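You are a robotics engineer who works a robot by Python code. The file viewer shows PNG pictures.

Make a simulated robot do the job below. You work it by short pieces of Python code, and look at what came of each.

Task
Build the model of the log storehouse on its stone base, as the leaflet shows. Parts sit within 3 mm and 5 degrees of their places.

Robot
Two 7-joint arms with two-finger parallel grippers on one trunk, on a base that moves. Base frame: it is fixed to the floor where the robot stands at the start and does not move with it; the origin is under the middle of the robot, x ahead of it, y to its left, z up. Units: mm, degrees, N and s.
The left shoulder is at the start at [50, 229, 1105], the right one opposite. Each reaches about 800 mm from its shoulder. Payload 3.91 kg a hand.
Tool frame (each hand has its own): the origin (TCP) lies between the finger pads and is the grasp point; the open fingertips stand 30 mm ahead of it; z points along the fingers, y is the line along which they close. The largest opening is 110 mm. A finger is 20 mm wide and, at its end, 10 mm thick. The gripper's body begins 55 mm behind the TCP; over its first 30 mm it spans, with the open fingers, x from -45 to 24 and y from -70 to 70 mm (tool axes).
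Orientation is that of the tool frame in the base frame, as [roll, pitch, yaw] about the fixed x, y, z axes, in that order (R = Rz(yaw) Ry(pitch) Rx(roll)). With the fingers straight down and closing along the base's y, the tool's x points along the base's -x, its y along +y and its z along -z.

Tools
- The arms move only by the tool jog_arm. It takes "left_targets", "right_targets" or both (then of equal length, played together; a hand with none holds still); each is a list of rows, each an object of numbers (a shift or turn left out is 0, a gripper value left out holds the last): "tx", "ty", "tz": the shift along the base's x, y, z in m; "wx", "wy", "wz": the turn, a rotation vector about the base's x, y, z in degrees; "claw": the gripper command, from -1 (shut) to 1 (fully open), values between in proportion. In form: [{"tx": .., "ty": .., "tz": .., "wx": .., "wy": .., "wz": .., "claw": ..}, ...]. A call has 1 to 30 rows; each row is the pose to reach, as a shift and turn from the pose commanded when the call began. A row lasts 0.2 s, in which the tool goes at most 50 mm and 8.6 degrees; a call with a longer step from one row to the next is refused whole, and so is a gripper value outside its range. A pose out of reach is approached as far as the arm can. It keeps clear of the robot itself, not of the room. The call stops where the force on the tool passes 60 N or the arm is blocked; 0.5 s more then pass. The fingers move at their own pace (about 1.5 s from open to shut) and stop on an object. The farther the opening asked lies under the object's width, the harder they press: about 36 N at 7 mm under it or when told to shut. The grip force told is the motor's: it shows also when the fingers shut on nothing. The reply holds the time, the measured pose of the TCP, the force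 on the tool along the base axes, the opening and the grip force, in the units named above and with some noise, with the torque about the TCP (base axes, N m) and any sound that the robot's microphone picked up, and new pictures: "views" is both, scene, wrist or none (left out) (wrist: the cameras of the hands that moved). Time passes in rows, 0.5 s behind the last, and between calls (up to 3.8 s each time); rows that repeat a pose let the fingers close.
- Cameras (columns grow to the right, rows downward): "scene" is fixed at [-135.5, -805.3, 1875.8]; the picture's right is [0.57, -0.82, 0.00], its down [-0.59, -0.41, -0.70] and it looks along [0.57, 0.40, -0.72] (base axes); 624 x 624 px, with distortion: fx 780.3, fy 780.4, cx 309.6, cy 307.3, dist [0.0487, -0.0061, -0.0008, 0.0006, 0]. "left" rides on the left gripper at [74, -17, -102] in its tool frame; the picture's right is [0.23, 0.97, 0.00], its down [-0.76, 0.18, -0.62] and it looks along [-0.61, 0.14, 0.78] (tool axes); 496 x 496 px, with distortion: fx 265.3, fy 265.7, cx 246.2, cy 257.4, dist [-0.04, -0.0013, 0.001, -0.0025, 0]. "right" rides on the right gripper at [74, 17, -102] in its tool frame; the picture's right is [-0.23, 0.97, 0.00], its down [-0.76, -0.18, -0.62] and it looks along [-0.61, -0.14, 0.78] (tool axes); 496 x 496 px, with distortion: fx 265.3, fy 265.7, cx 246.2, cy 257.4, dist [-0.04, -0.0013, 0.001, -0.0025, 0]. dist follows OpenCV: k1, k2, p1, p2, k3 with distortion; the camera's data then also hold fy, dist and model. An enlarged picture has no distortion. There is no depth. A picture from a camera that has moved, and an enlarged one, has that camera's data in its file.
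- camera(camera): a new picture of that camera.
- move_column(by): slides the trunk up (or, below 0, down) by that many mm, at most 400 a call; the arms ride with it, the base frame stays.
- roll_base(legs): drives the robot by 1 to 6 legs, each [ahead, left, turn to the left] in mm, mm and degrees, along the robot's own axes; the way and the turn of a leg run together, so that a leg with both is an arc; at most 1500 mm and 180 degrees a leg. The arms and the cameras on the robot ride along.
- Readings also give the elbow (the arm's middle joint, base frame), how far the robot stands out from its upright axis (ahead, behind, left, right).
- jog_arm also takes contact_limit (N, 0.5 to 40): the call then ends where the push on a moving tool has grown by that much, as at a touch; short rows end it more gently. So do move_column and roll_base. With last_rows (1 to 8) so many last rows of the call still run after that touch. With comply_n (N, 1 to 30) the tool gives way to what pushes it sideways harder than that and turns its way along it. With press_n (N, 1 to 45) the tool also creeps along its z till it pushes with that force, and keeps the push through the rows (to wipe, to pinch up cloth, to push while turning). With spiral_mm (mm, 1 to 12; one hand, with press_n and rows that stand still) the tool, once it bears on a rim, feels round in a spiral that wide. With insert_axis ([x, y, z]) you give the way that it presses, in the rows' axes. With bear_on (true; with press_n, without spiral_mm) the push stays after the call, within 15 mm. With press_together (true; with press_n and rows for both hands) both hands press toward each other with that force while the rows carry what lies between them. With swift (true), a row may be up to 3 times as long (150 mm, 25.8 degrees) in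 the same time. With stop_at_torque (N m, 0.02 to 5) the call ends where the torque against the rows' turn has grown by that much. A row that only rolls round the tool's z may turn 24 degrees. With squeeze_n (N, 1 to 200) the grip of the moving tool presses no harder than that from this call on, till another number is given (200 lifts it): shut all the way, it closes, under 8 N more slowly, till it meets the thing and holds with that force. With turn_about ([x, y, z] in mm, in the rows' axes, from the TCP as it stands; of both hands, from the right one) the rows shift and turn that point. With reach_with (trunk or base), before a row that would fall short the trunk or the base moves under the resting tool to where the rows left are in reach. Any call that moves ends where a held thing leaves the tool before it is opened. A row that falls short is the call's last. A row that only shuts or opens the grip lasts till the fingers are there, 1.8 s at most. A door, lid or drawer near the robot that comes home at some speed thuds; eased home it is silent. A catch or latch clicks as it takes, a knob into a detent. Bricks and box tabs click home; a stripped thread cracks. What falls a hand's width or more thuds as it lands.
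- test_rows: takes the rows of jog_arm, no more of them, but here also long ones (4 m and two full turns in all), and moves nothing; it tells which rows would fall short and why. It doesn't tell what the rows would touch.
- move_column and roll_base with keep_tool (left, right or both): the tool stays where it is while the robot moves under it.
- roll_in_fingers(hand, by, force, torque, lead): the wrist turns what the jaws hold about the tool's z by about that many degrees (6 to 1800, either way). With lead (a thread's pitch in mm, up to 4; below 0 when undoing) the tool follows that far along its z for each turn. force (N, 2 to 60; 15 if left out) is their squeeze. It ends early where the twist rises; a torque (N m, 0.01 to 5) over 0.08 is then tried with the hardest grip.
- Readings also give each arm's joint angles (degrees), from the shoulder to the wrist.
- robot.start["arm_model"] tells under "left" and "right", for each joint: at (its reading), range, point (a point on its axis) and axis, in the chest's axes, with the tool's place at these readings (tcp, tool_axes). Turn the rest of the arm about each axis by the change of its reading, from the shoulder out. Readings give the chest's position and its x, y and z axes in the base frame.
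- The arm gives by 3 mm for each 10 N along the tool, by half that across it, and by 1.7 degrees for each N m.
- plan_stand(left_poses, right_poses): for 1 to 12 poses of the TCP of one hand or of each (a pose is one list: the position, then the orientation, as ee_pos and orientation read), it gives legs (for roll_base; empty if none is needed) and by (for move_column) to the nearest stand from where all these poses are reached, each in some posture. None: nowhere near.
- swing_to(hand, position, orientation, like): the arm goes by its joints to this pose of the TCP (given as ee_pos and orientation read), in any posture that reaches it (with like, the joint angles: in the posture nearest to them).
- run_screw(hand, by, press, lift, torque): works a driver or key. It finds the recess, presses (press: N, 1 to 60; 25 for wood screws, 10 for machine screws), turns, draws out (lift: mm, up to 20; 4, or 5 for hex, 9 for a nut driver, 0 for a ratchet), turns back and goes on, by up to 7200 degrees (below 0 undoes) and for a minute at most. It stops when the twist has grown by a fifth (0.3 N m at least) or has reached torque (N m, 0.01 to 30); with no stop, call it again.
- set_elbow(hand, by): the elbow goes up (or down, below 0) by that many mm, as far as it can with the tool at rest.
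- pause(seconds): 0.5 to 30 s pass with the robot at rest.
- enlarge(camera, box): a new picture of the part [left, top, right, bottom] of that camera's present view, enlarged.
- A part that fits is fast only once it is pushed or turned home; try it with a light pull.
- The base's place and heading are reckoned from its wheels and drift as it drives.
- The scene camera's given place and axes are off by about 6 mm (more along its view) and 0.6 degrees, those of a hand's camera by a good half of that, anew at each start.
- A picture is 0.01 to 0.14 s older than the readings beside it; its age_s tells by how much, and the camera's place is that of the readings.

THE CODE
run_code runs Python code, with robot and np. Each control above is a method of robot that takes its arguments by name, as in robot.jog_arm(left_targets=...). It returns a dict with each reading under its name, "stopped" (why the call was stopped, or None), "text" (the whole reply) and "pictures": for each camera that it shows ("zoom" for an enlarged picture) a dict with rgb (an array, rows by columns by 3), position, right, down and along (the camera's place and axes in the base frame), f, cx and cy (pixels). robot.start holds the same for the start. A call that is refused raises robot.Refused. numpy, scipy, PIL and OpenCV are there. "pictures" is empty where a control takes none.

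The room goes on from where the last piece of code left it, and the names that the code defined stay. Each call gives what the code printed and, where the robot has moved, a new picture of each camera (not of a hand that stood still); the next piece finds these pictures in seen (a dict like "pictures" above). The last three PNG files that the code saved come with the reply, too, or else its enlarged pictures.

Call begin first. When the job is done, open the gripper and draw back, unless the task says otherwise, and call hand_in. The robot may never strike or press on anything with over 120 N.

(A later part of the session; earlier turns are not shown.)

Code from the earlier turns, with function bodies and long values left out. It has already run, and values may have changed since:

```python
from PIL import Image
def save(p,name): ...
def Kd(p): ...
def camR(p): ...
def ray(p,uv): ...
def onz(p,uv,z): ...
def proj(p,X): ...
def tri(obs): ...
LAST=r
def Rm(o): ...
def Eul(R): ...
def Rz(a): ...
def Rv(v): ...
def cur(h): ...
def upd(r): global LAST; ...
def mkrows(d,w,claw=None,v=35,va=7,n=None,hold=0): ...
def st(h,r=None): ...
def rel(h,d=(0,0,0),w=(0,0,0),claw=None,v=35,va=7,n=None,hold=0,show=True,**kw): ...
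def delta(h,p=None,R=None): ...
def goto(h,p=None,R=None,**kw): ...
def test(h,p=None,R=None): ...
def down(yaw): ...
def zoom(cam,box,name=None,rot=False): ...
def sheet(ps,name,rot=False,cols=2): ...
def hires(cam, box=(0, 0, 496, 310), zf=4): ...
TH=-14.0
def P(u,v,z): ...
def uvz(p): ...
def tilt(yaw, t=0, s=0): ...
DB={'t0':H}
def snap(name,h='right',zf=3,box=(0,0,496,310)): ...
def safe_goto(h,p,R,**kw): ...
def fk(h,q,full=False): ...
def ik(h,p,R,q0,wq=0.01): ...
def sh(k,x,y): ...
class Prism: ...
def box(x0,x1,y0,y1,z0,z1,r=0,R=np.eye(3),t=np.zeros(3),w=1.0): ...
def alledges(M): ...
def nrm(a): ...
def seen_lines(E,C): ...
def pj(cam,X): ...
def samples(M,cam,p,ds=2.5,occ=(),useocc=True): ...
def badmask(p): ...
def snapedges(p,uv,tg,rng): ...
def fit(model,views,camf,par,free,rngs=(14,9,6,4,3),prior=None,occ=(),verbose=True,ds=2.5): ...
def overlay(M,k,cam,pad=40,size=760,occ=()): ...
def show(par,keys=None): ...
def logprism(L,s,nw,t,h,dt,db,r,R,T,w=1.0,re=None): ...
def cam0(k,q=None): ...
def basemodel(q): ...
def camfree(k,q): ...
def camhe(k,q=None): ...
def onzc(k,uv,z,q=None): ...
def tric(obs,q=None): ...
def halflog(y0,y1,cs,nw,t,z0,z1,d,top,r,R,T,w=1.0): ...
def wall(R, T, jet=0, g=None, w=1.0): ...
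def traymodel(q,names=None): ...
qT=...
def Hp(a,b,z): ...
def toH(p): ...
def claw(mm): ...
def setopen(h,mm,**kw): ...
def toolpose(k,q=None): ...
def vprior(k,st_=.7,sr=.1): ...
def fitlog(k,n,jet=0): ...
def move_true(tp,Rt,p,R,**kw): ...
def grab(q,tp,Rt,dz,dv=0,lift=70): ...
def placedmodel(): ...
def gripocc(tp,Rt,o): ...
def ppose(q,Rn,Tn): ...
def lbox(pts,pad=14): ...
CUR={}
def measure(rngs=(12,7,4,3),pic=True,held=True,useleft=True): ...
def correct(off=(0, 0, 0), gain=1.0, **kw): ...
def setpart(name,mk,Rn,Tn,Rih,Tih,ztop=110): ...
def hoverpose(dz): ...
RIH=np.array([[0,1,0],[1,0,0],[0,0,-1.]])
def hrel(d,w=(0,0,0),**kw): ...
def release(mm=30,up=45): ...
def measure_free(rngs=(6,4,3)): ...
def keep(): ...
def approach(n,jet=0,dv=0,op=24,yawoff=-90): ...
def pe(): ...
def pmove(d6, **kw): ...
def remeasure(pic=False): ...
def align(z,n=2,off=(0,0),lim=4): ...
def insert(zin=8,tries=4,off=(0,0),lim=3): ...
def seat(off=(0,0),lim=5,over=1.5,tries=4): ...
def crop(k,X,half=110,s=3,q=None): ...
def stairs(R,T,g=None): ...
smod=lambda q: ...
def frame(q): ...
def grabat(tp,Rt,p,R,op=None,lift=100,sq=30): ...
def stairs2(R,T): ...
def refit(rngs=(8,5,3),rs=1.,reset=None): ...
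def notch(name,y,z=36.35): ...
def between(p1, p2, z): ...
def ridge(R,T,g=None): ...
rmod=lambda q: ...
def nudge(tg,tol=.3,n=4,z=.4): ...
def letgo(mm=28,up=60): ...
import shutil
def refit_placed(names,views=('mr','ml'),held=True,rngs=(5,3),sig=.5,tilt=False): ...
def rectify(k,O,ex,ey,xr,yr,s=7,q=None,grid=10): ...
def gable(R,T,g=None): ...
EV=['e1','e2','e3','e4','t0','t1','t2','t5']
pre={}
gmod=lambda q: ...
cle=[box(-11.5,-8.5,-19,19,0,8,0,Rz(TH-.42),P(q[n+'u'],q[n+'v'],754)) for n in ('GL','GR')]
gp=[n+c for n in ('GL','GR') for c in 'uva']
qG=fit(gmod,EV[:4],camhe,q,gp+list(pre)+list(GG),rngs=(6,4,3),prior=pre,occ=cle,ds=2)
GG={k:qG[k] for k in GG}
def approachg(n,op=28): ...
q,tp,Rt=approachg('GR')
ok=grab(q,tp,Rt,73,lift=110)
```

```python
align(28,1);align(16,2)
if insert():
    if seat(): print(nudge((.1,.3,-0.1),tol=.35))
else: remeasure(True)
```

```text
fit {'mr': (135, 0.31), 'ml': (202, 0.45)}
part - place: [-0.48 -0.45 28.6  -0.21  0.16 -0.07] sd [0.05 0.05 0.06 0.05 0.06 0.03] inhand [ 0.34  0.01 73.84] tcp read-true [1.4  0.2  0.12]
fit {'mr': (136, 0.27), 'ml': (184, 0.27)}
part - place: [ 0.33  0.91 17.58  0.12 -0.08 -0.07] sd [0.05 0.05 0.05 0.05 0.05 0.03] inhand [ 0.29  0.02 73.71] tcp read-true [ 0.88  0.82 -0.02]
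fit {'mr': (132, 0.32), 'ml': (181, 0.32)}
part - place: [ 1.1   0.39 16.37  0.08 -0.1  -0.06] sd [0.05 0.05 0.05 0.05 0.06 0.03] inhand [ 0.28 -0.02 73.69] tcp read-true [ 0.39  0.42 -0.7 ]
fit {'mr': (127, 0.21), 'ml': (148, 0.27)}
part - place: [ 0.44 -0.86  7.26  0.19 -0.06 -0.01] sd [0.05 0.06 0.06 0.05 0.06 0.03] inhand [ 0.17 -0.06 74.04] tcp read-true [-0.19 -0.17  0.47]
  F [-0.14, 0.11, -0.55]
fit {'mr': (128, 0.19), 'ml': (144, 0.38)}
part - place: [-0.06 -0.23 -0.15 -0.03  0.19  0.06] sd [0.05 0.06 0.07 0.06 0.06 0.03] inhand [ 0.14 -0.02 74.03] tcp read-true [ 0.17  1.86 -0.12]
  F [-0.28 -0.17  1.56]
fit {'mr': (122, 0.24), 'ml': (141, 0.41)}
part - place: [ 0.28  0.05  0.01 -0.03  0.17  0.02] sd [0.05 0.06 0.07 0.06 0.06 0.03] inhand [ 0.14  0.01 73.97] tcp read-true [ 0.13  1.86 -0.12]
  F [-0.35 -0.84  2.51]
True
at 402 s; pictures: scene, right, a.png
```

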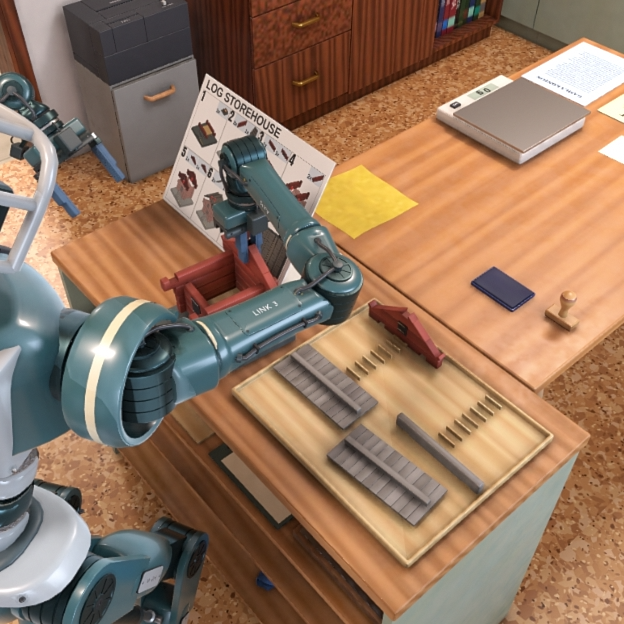

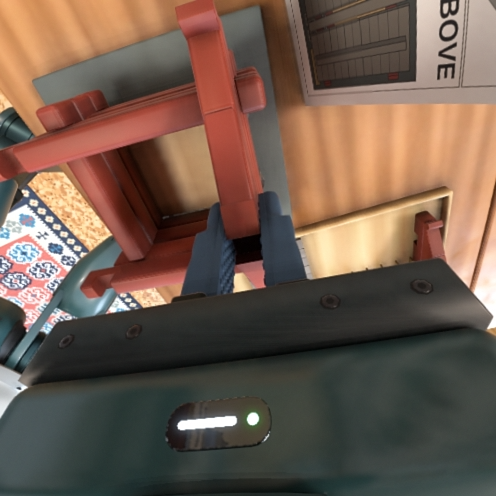

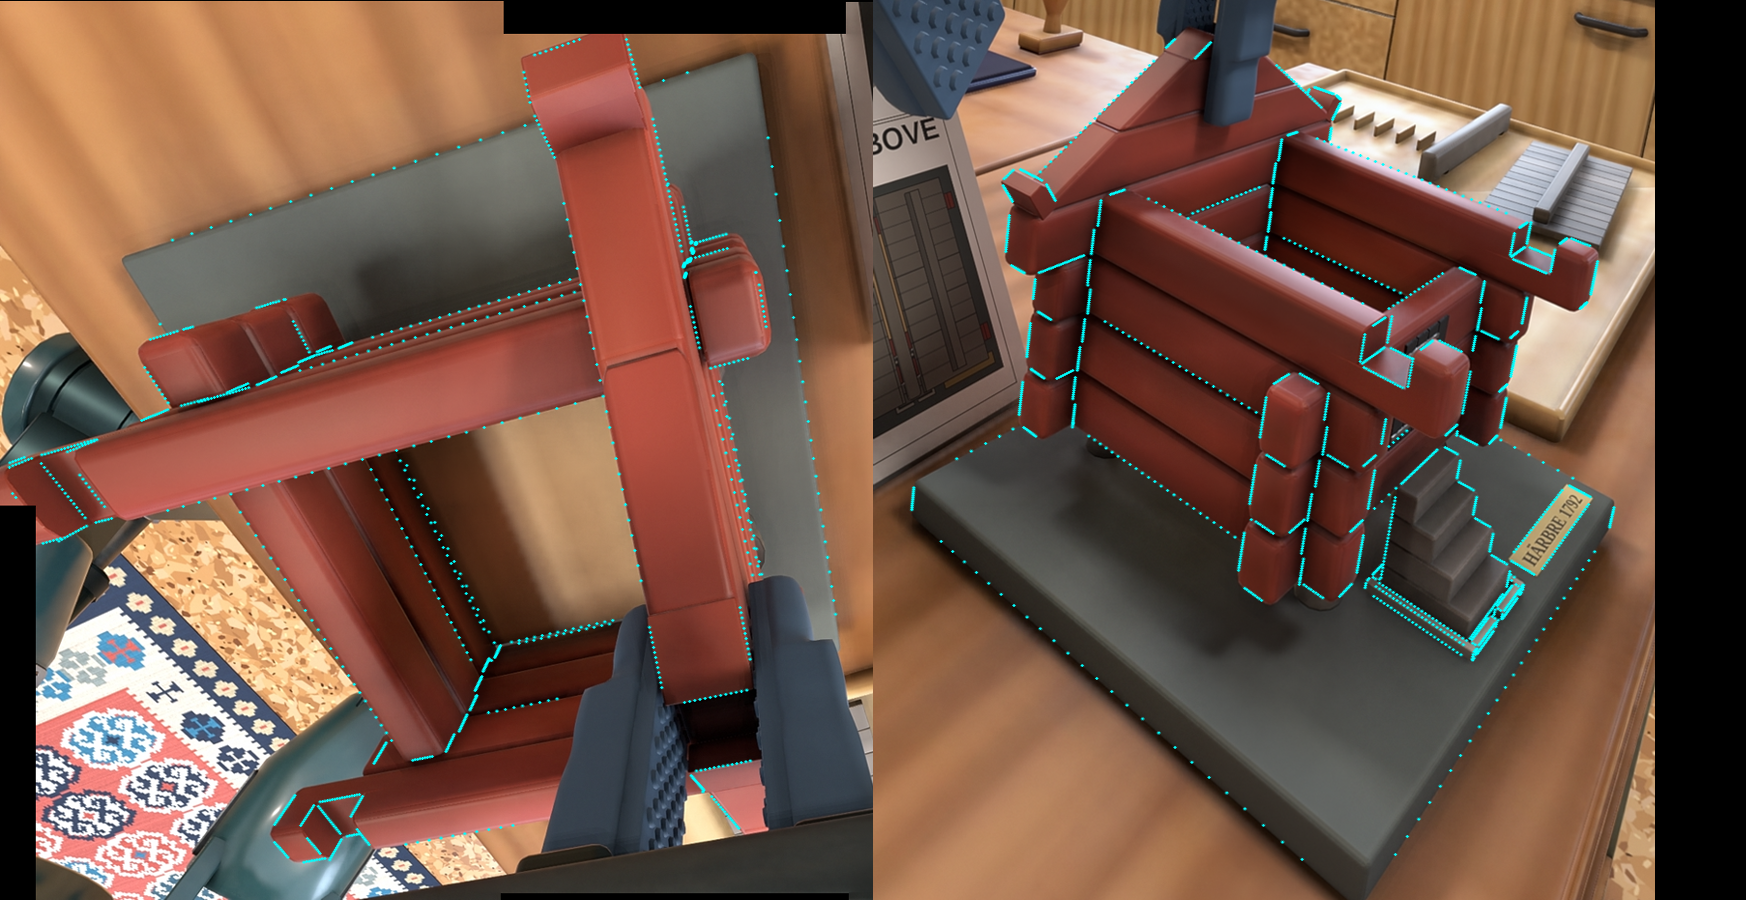

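```python
letgo(28,55);shutil.copy('a.png','b.png')
goto('right',P(720,-150,1000),v=25,show=False)
q,tp,Rt=approachg('GL')
```

```text
right t 403.0 pos [693.4, -113.0, 937.2] ori [-179.9, 0.2, 69.9] F [0.0, 0.3, -0.1] T [-0.01, 0.01, -0.03] open 27.3 grip 0.1 stopped None
right t 405.6 pos [691.8, -113.1, 991.6] ori [-179.9, 0.2, 69.8] F [-0.5, 0.0, 0.3] T [-0.04, 0.02, 0.02] open 27.3 grip 0.0 stopped None
fit {'mr': (201, 0.22), 'ml': (195, 0.41)}
part - place: [ 0.46  0.04 -0.08 -0.08  0.03  0.03] sd [0.05 0.06 0.06 0.05 0.05 0.03] inhand [ 0.14  0.01 73.97] tcp read-true [-0.03  0.92 -1.16]
right t 412.0 pos [808.9, -390.3, 873.6] ori [180.0, -0.2, 75.7] F [0.7, -0.1, 0.4] T [-0.01, 0.0, 0.0] open 27.3 grip 0.2 stopped None
g1 tcp uvz [ 879.71 -183.02  874.  ] ori [179.9  -0.2  75.7] cam in tool [  72.85   16.99 -101.52] chest [146.5, -92.2, 1132.0]
fit {'g1': (213, 0.46)}
{'u': 876.52, 'v': -184.03, 'a': -0.57, 'z': 754.56}
tool [ 879.26 -184.22  874.3 ] [-180.     -0.27   75.61] [75.8, 51.2, -76.5, 52.8, -98.2, 86.3, -58.6]
at 413 s; pictures: scene, right, b.png, a.png
```

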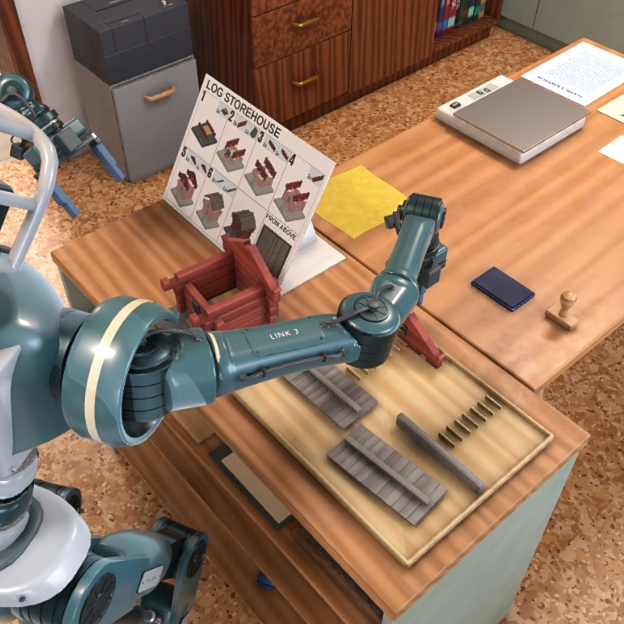

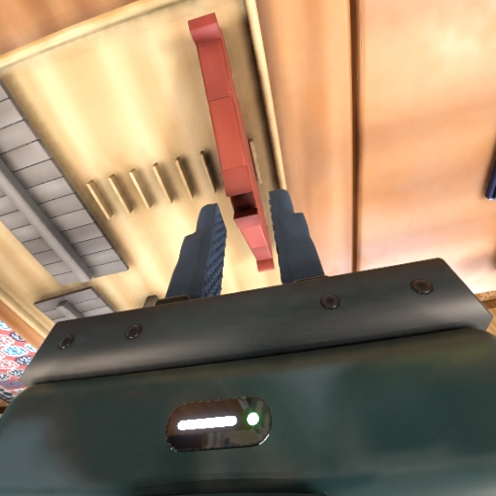

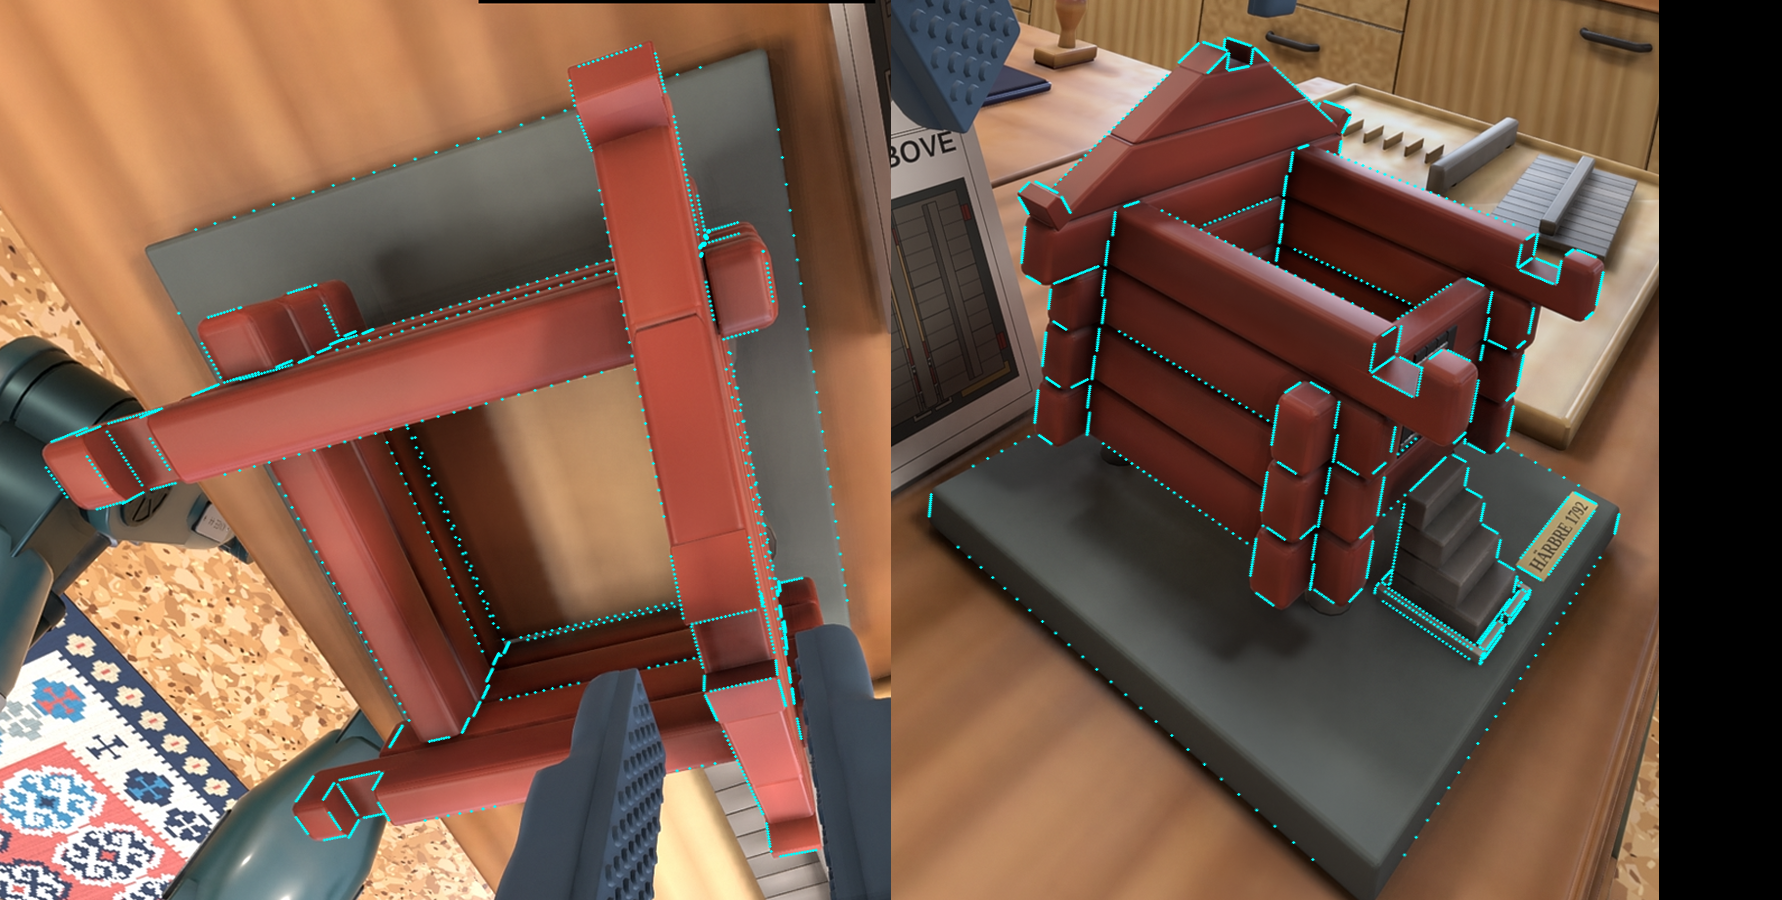

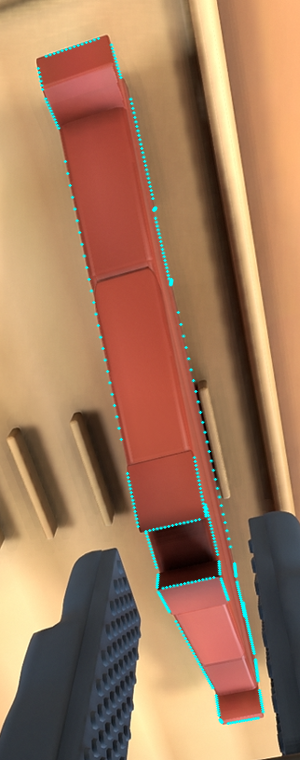

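```python
ok=grab(q,tp,Rt,73,lift=130)
if ok:
    Rn,Tn=between(notch('S2R',80.0),notch('S2L',80.0),97.9)
    setpart('FG',lambda R,T:gable(R,T),Rn,Tn,RIH,(0,0,73),ztop=215)
    goto('right',P(640,-190,1005),v=25,show=False)
    goto('right',*hoverpose(68),v=25,va=6)
    goto('right',*hoverpose(36),v=15)
    measure();refit_placed(['S2R','S2L','BG'])
    CUR['Rn'],CUR['Tn']=between(notch('S2R',80.0),notch('S2L',80.0),97.9);remeasure(True)
```

```text
right t 413.2 pos [808.1, -388.1, 872.5] ori [179.8, 0.5, 75.7] F [-0.8, 0.0, -0.1] T [0.01, -0.02, 0.03] open 27.3 grip 0.0 stopped None
right t 415.5 pos [808.7, -389.0, 826.6] ori [179.9, 0.5, 75.7] F [-0.1, 0.2, 0.8] T [0.02, 0.0, 0.03] open 27.3 grip 0.0 stopped None
right t 417.1 pos [808.9, -388.6, 826.2] ori [-179.9, 0.4, 75.4] F [-0.9, -0.4, -0.1] T [0.02, 0.11, 0.0] open 15.6 grip 29.0 stopped None
right t 418.1 pos [807.8, -390.1, 839.6] ori [179.9, 0.4, 75.4] F [0.0, -0.7, -0.3] T [0.02, -0.01, 0.0] open 15.6 grip 29.0 stopped None
right t 420.0 pos [806.4, -390.5, 956.4] ori [179.9, 0.4, 75.4] F [-0.3, -0.7, -0.8] T [0.04, 0.01, 0.01] open 15.6 grip 29.1 stopped None
span 109.89712128002573 centre [-80.12  -0.62 110.36] yaw 90.14137307741942
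right t 425.1 pos [568.2, -68.6, 1007.0] ori [179.9, 0.1, 69.6] F [0.4, 0.7, -0.7] T [0.0, -0.02, -0.03] open 15.6 grip 29.1 stopped None
right t 426.1 pos [564.5, -62.8, 975.3] ori [179.9, 0.1, 69.7] F [0.2, 0.2, -0.8] T [0.0, 0.01, 0.02] open 15.6 grip 29.1 stopped None
fit {'mr': (135, 0.29), 'ml': (195, 0.32)}
part - place: [-1.68  1.21 37.99  0.28 -0.07 -0.04] sd [0.04 0.07 0.06 0.05 0.05 0.02] inhand [-0.51  0.13 71.03] tcp read-true [0.1  0.84 1.24]
fit {'mr': (722, 0.29), 'ml': (828, 0.26)}
S2R moved [-0.02 -0.25 -0.19] now [ -0.04 -56.02  74.03] [ 0.05  0.22 89.77]
S2L moved [ 0.63 -0.22  0.  ] now [ 0.35 54.08 73.86] [ 0.04  0.01 89.98]
BG moved [ 0.02 -0.19 -0.07] now [55.46 -0.85 97.82] [-0.08  0.03  0.1 ]
span 109.66666624117526 centre [-79.82  -0.72 110.36] yaw 89.80311044154999
fit {'mr': (133, 0.29), 'ml': (194, 0.42)}
part - place: [-1.94  1.31 38.23  0.42 -0.09  0.29] sd [0.04 0.05 0.05 0.05 0.05 0.02] inhand [-0.29  0.16 70.86] tcp read-true [0.19 1.23 1.27]
at 428 s; pictures: scene, right, a.png
```

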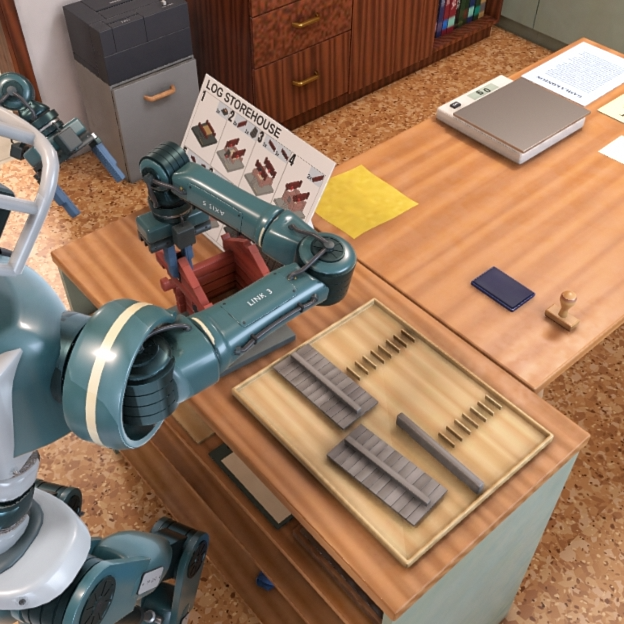

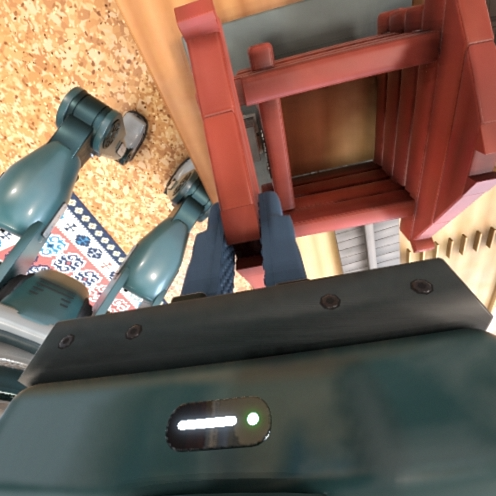

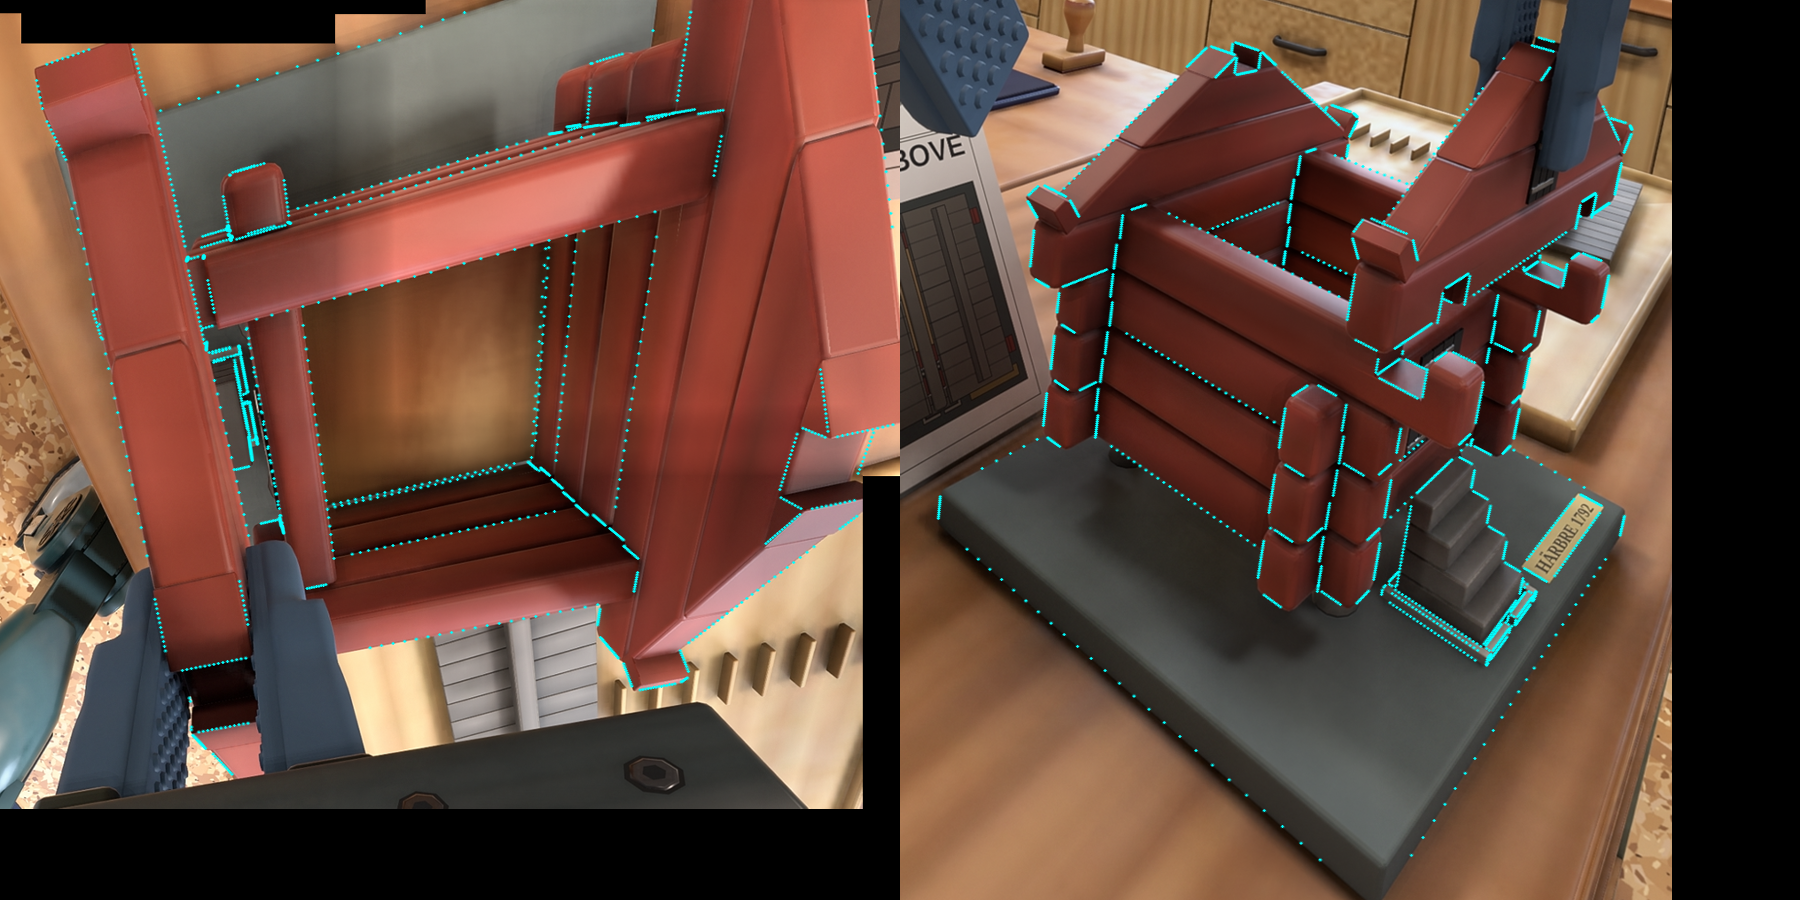

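```python
align(28,1);align(16,2)
if insert():
    if seat(lim=3,over=.6): print(nudge((0,.1,0.1),tol=.4,z=.7))
else: remeasure(True)
```

```text
fit {'mr': (133, 0.43), 'ml': (194, 0.36)}
part - place: [ 0.68 -0.01 27.39 -0.07  0.26 -0.25] sd [0.04 0.05 0.06 0.06 0.05 0.02] inhand [-0.3   0.13 70.94] tcp read-true [ 0.53 -0.28 -0.47]
fit {'mr': (132, 0.39), 'ml': (171, 0.34)}
part - place: [-0.92  0.06 15.49  0.36 -0.03  0.22] sd [0.04 0.07 0.06 0.06 0.05 0.03] inhand [-0.46  0.11 71.09] tcp read-true [1.33 0.75 0.18]
fit {'mr': (131, 0.44), 'ml': (175, 0.38)}
part - place: [-0.46  0.27 16.01 -0.11 -0.05 -0.16] sd [0.04 0.07 0.06 0.06 0.05 0.03] inhand [-0.45  0.09 71.05] tcp read-true [ 0.49 -0.6   0.81]
fit {'mr': (120, 0.32), 'ml': (142, 0.34)}
part - place: [ 0.65 -0.66  8.17 -0.12 -0.07 -0.12] sd [0.04 0.07 0.07 0.06 0.05 0.03] inhand [-0.36  0.09 71.  ] tcp read-true [1.47 0.18 1.2 ]
  F [-0.92, 0.32, -0.85]
right t 437.7 pos [568.2, -64.9, 936.6] ori [-180.0, 0.4, 69.4] F [-0.6, 0.1, -0.5] T [0.04, 0.02, 0.03] open 15.6 grip 29.0 stopped stopped in row 8 (right hand): the force on the tool changed by as much as was asked; the commanded pose now lies on the row's line, as far along as the tool got
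fit {'mr': (120, 0.27), 'ml': (123, 0.38)}
part - place: [ 0.72  0.06 -0.16  0.23 -0.11  0.05] sd [0.05 0.05 0.07 0.06 0.06 0.03] inhand [-0.26  0.06 70.83] tcp read-true [1.27 1.79 1.4 ]
  F [-0.43  0.22 -0.08]
fit {'mr': (120, 0.25), 'ml': (110, 0.43)}
part - place: [ 0.73  0.5  -0.12  0.3  -0.12  0.13] sd [0.05 0.05 0.07 0.06 0.06 0.03] inhand [-0.25  0.08 70.75] tcp read-true [-0.16  1.12  0.84]
  F [-0.3  -0.17  0.12]
fit {'mr': (129, 0.19), 'ml': (116, 0.45)}
part - place: [-0.54 -0.2   1.36 -0.19  0.17  0.08] sd [0.05 0.05 0.07 0.07 0.06 0.03] inhand [-0.28  0.06 70.77] tcp read-true [0.89 1.04 0.65]
  F [ 0.27 -0.15 -0.77]
fit {'mr': (128, 0.28), 'ml': (116, 0.57)}
part - place: [-0.82  0.5   0.58  0.06  0.2  -0.05] sd [0.05 0.06 0.07 0.07 0.05 0.03] inhand [-0.24  0.02 71.09] tcp read-true [ 0.08  1.55 -0.4 ]
  F [ 0.83 -0.42  0.1 ]
fit {'mr': (127, 0.31), 'ml': (121, 0.57)}
part - place: [-0.2   0.2   0.54  0.09  0.18  0.41] sd [0.05 0.05 0.07 0.07 0.06 0.03] inhand [-0.23  0.04 71.04] tcp read-true [-0.12  0.9   0.29]
  F [-0.2   0.27 -0.06]
False
at 445 s; pictures: scene, right, a.png
```

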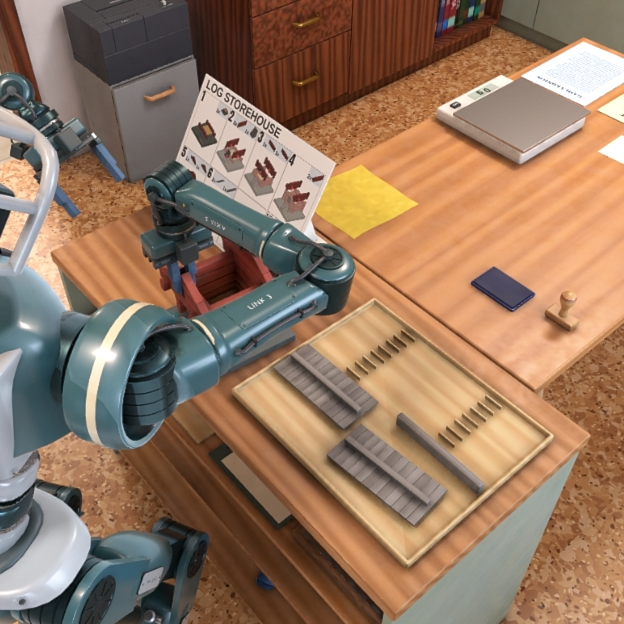

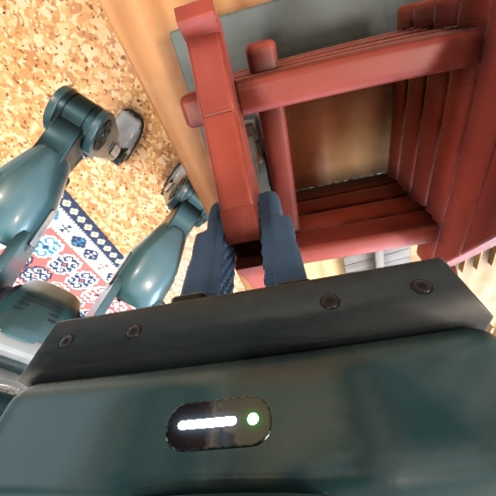

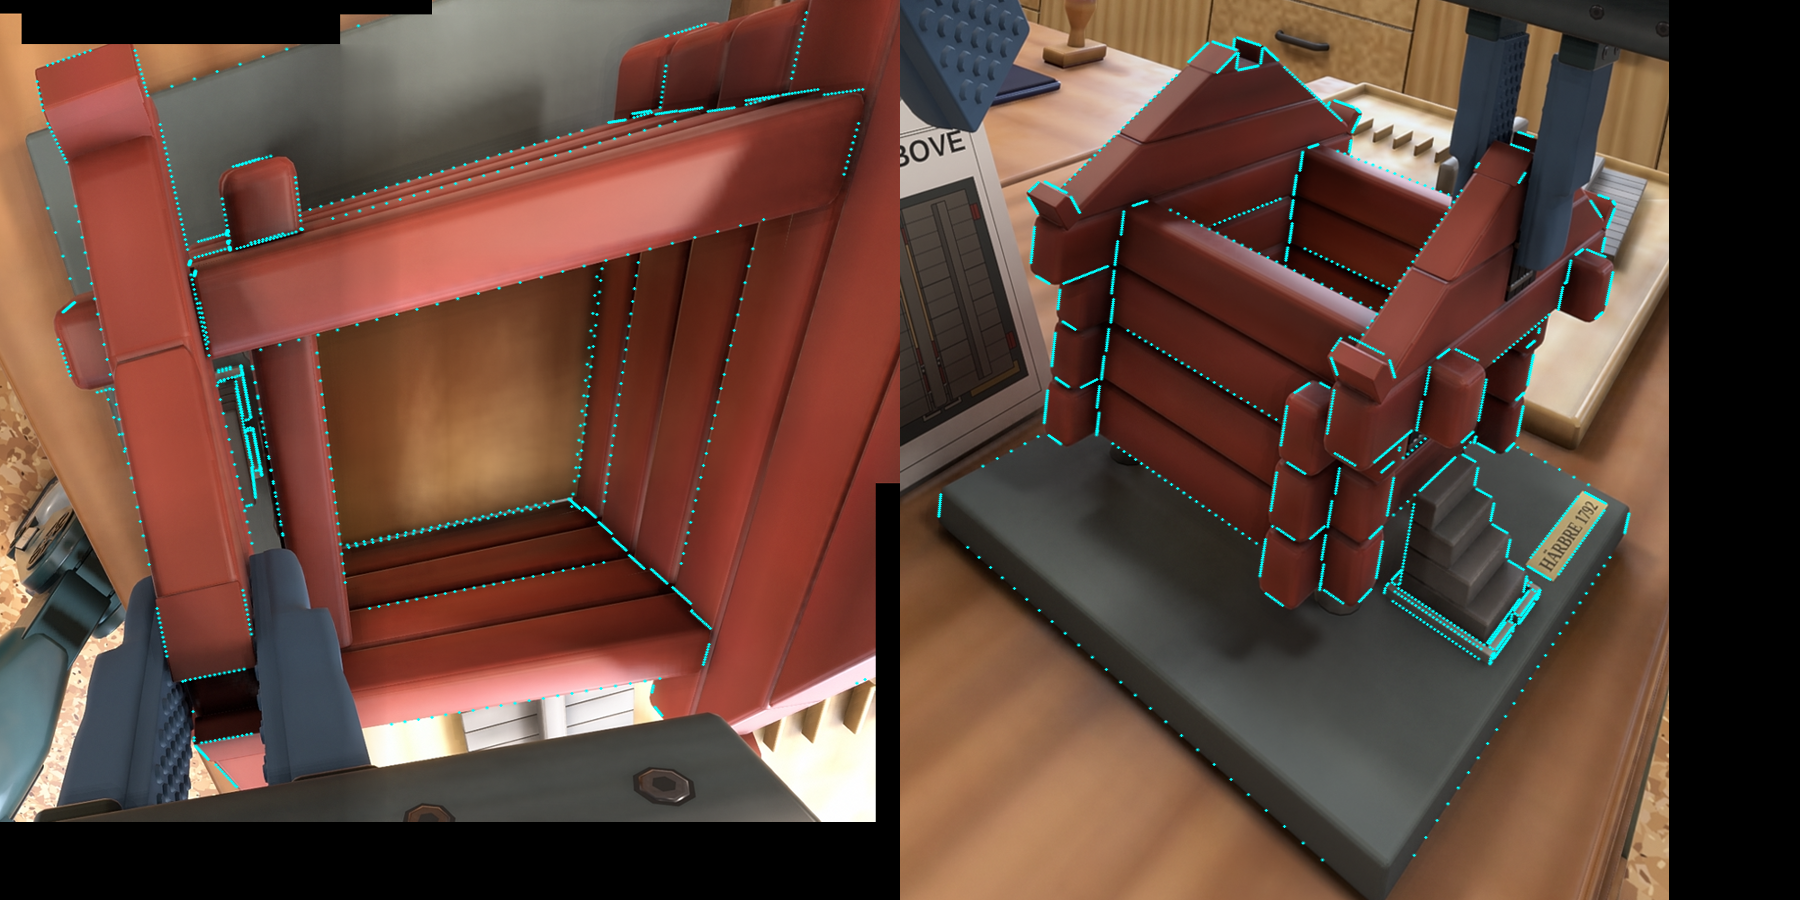

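```python
letgo(28,55);refit_placed(['S1L','S1R','BW','FW','S2R','S2L','BG','FG'],held=False)
goto('right',P(620,-180,1000),v=25,show=False,claw=1)
for name,p,R in [('p1',P(690,-170,880),tilt(-30,0)),('p2',P(680,-330,850),tilt(-104,25)),('p3',P(660,-390,880),tilt(-30,0)),('p4',P(690,-400,850),tilt(-14,25))]:
    if safe_goto('right',p,R,show=False): snap(name)
sheet([Image.fromarray(DB[k]['rgb']).resize((1008,633)) for k in ('p1','p2','p3','p4') if k in DB],'b.png')
```

```text
right t 446.3 pos [566.3, -64.7, 936.4] ori [-179.8, 0.8, 69.8] F [0.2, 1.0, 0.1] T [0.0, -0.02, 0.02] open 27.9 grip 0.0 stopped None
right t 449.0 pos [566.9, -63.6, 991.4] ori [180.0, 0.8, 69.8] F [-0.1, 0.3, 0.2] T [-0.01, 0.0, 0.0] open 27.9 grip 0.1 stopped None
fit {'mr': (222, 0.39), 'ml': (184, 0.4)}
part - place: [-0.09  0.26 -0.1   0.18  0.12  0.45] sd [0.04 0.07 0.06 0.06 0.05 0.02] inhand [-0.23  0.04 71.04] tcp read-true [-0.01  1.31 -0.33]
fit {'mr': (983, 0.24), 'ml': (957, 0.26)}
S1L moved [ 0.19 -0.01 -0.06] now [ 0.38 54.63 25.86] [ 0.09  0.16 90.03]
S1R moved [0.12 0.05 0.02] now [  0.4  -55.98  25.62] [-0.    0.27 90.  ]
BW moved [ 0.22  0.18 -0.11] now [55.55 -0.69 49.7 ] [ 0.    0.   -0.17]
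FW moved [ 0.38  0.35 -0.32] now [-54.69  -0.2   49.94] [-0.06 -0.08 -0.36]
S2R moved [-0.04  0.44 -0.33] now [ -0.07 -55.57  74.03] [ 0.05  0.22 89.44]
S2L moved [ 0.32  0.5  -0.57] now [ 0.66 54.58 73.86] [ 0.04  0.01 89.41]
BG moved [-0.03 -0.01 -0.18] now [55.43 -0.86 97.82] [-0.08  0.03 -0.08]
FG moved [ 0.11  0.66 -0.2 ] now [-79.8   0.2  97.8] [0.18 0.12 0.05]
p1 tcp uvz [ 687.24 -171.64  880.  ] ori [179.8   0.4 150. ] cam in tool [  73.78   15.78 -101.56] chest [145.3, -92.1, 1126.6]
p2 tcp uvz [ 679.21 -329.57  850.2 ] ori [-179.6   24.8   76.1] cam in tool [  73.55   16.92 -100.86] chest [145.3, -92.1, 1126.6]
p3 tcp uvz [ 661.1  -390.46  879.8 ] ori [179.8   0.1 149.5] cam in tool [  74.41   17.24 -101.97] chest [144.8, -92.7, 1123.5]
p4 tcp uvz [ 689.93 -397.81  849.9 ] ori [-179.6   24.8  166.2] cam in tool [  74.11   15.07 -101.33] chest [145.0, -92.4, 1127.6]
at 466 s; pictures: scene, right, a.png
```

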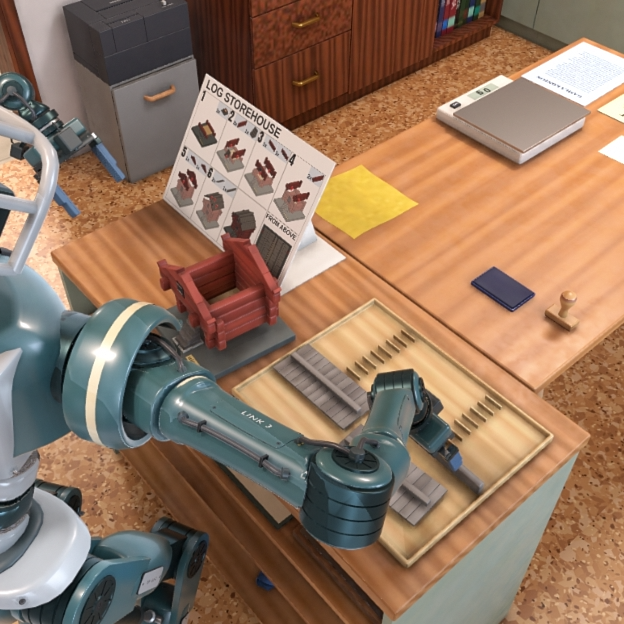

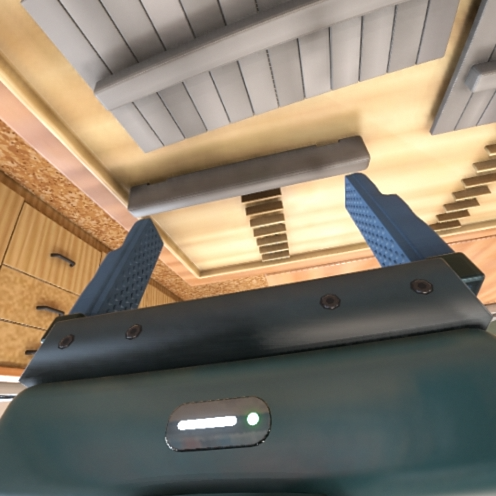

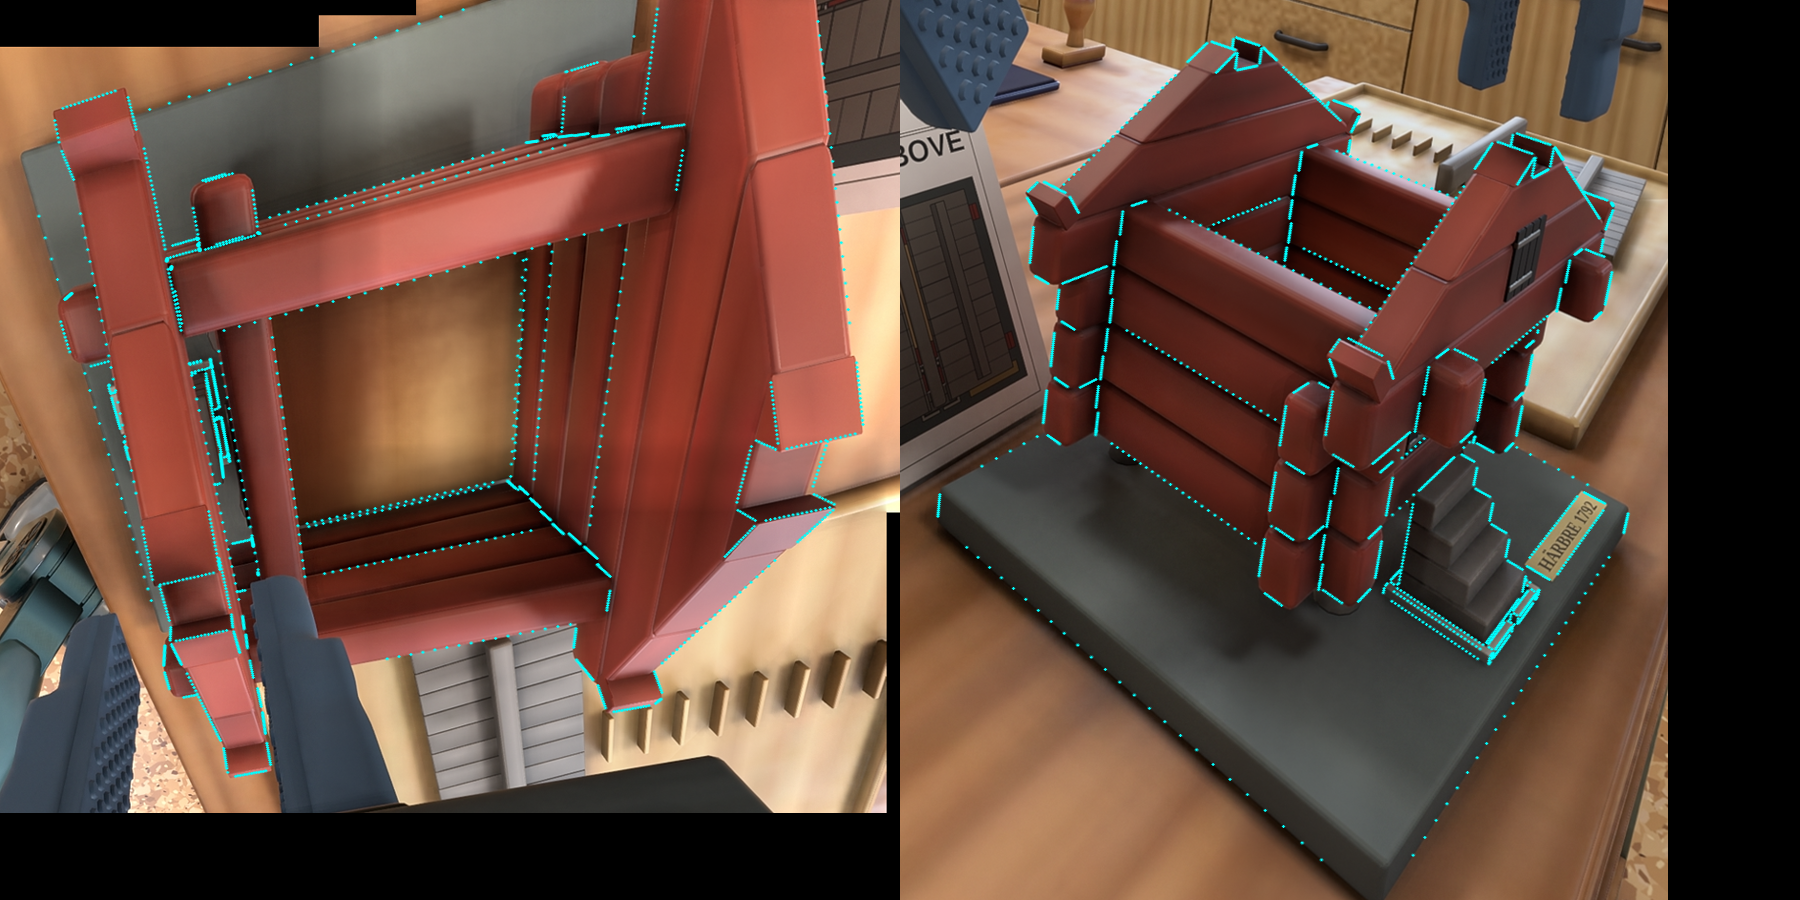

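```python
save(DB['p1'],'a.png');save(DB['p2'],'b.png');save(DB['p3'],'c.png')
```

```text
at 466 s; pictures: a.png, b.png, c.png
```

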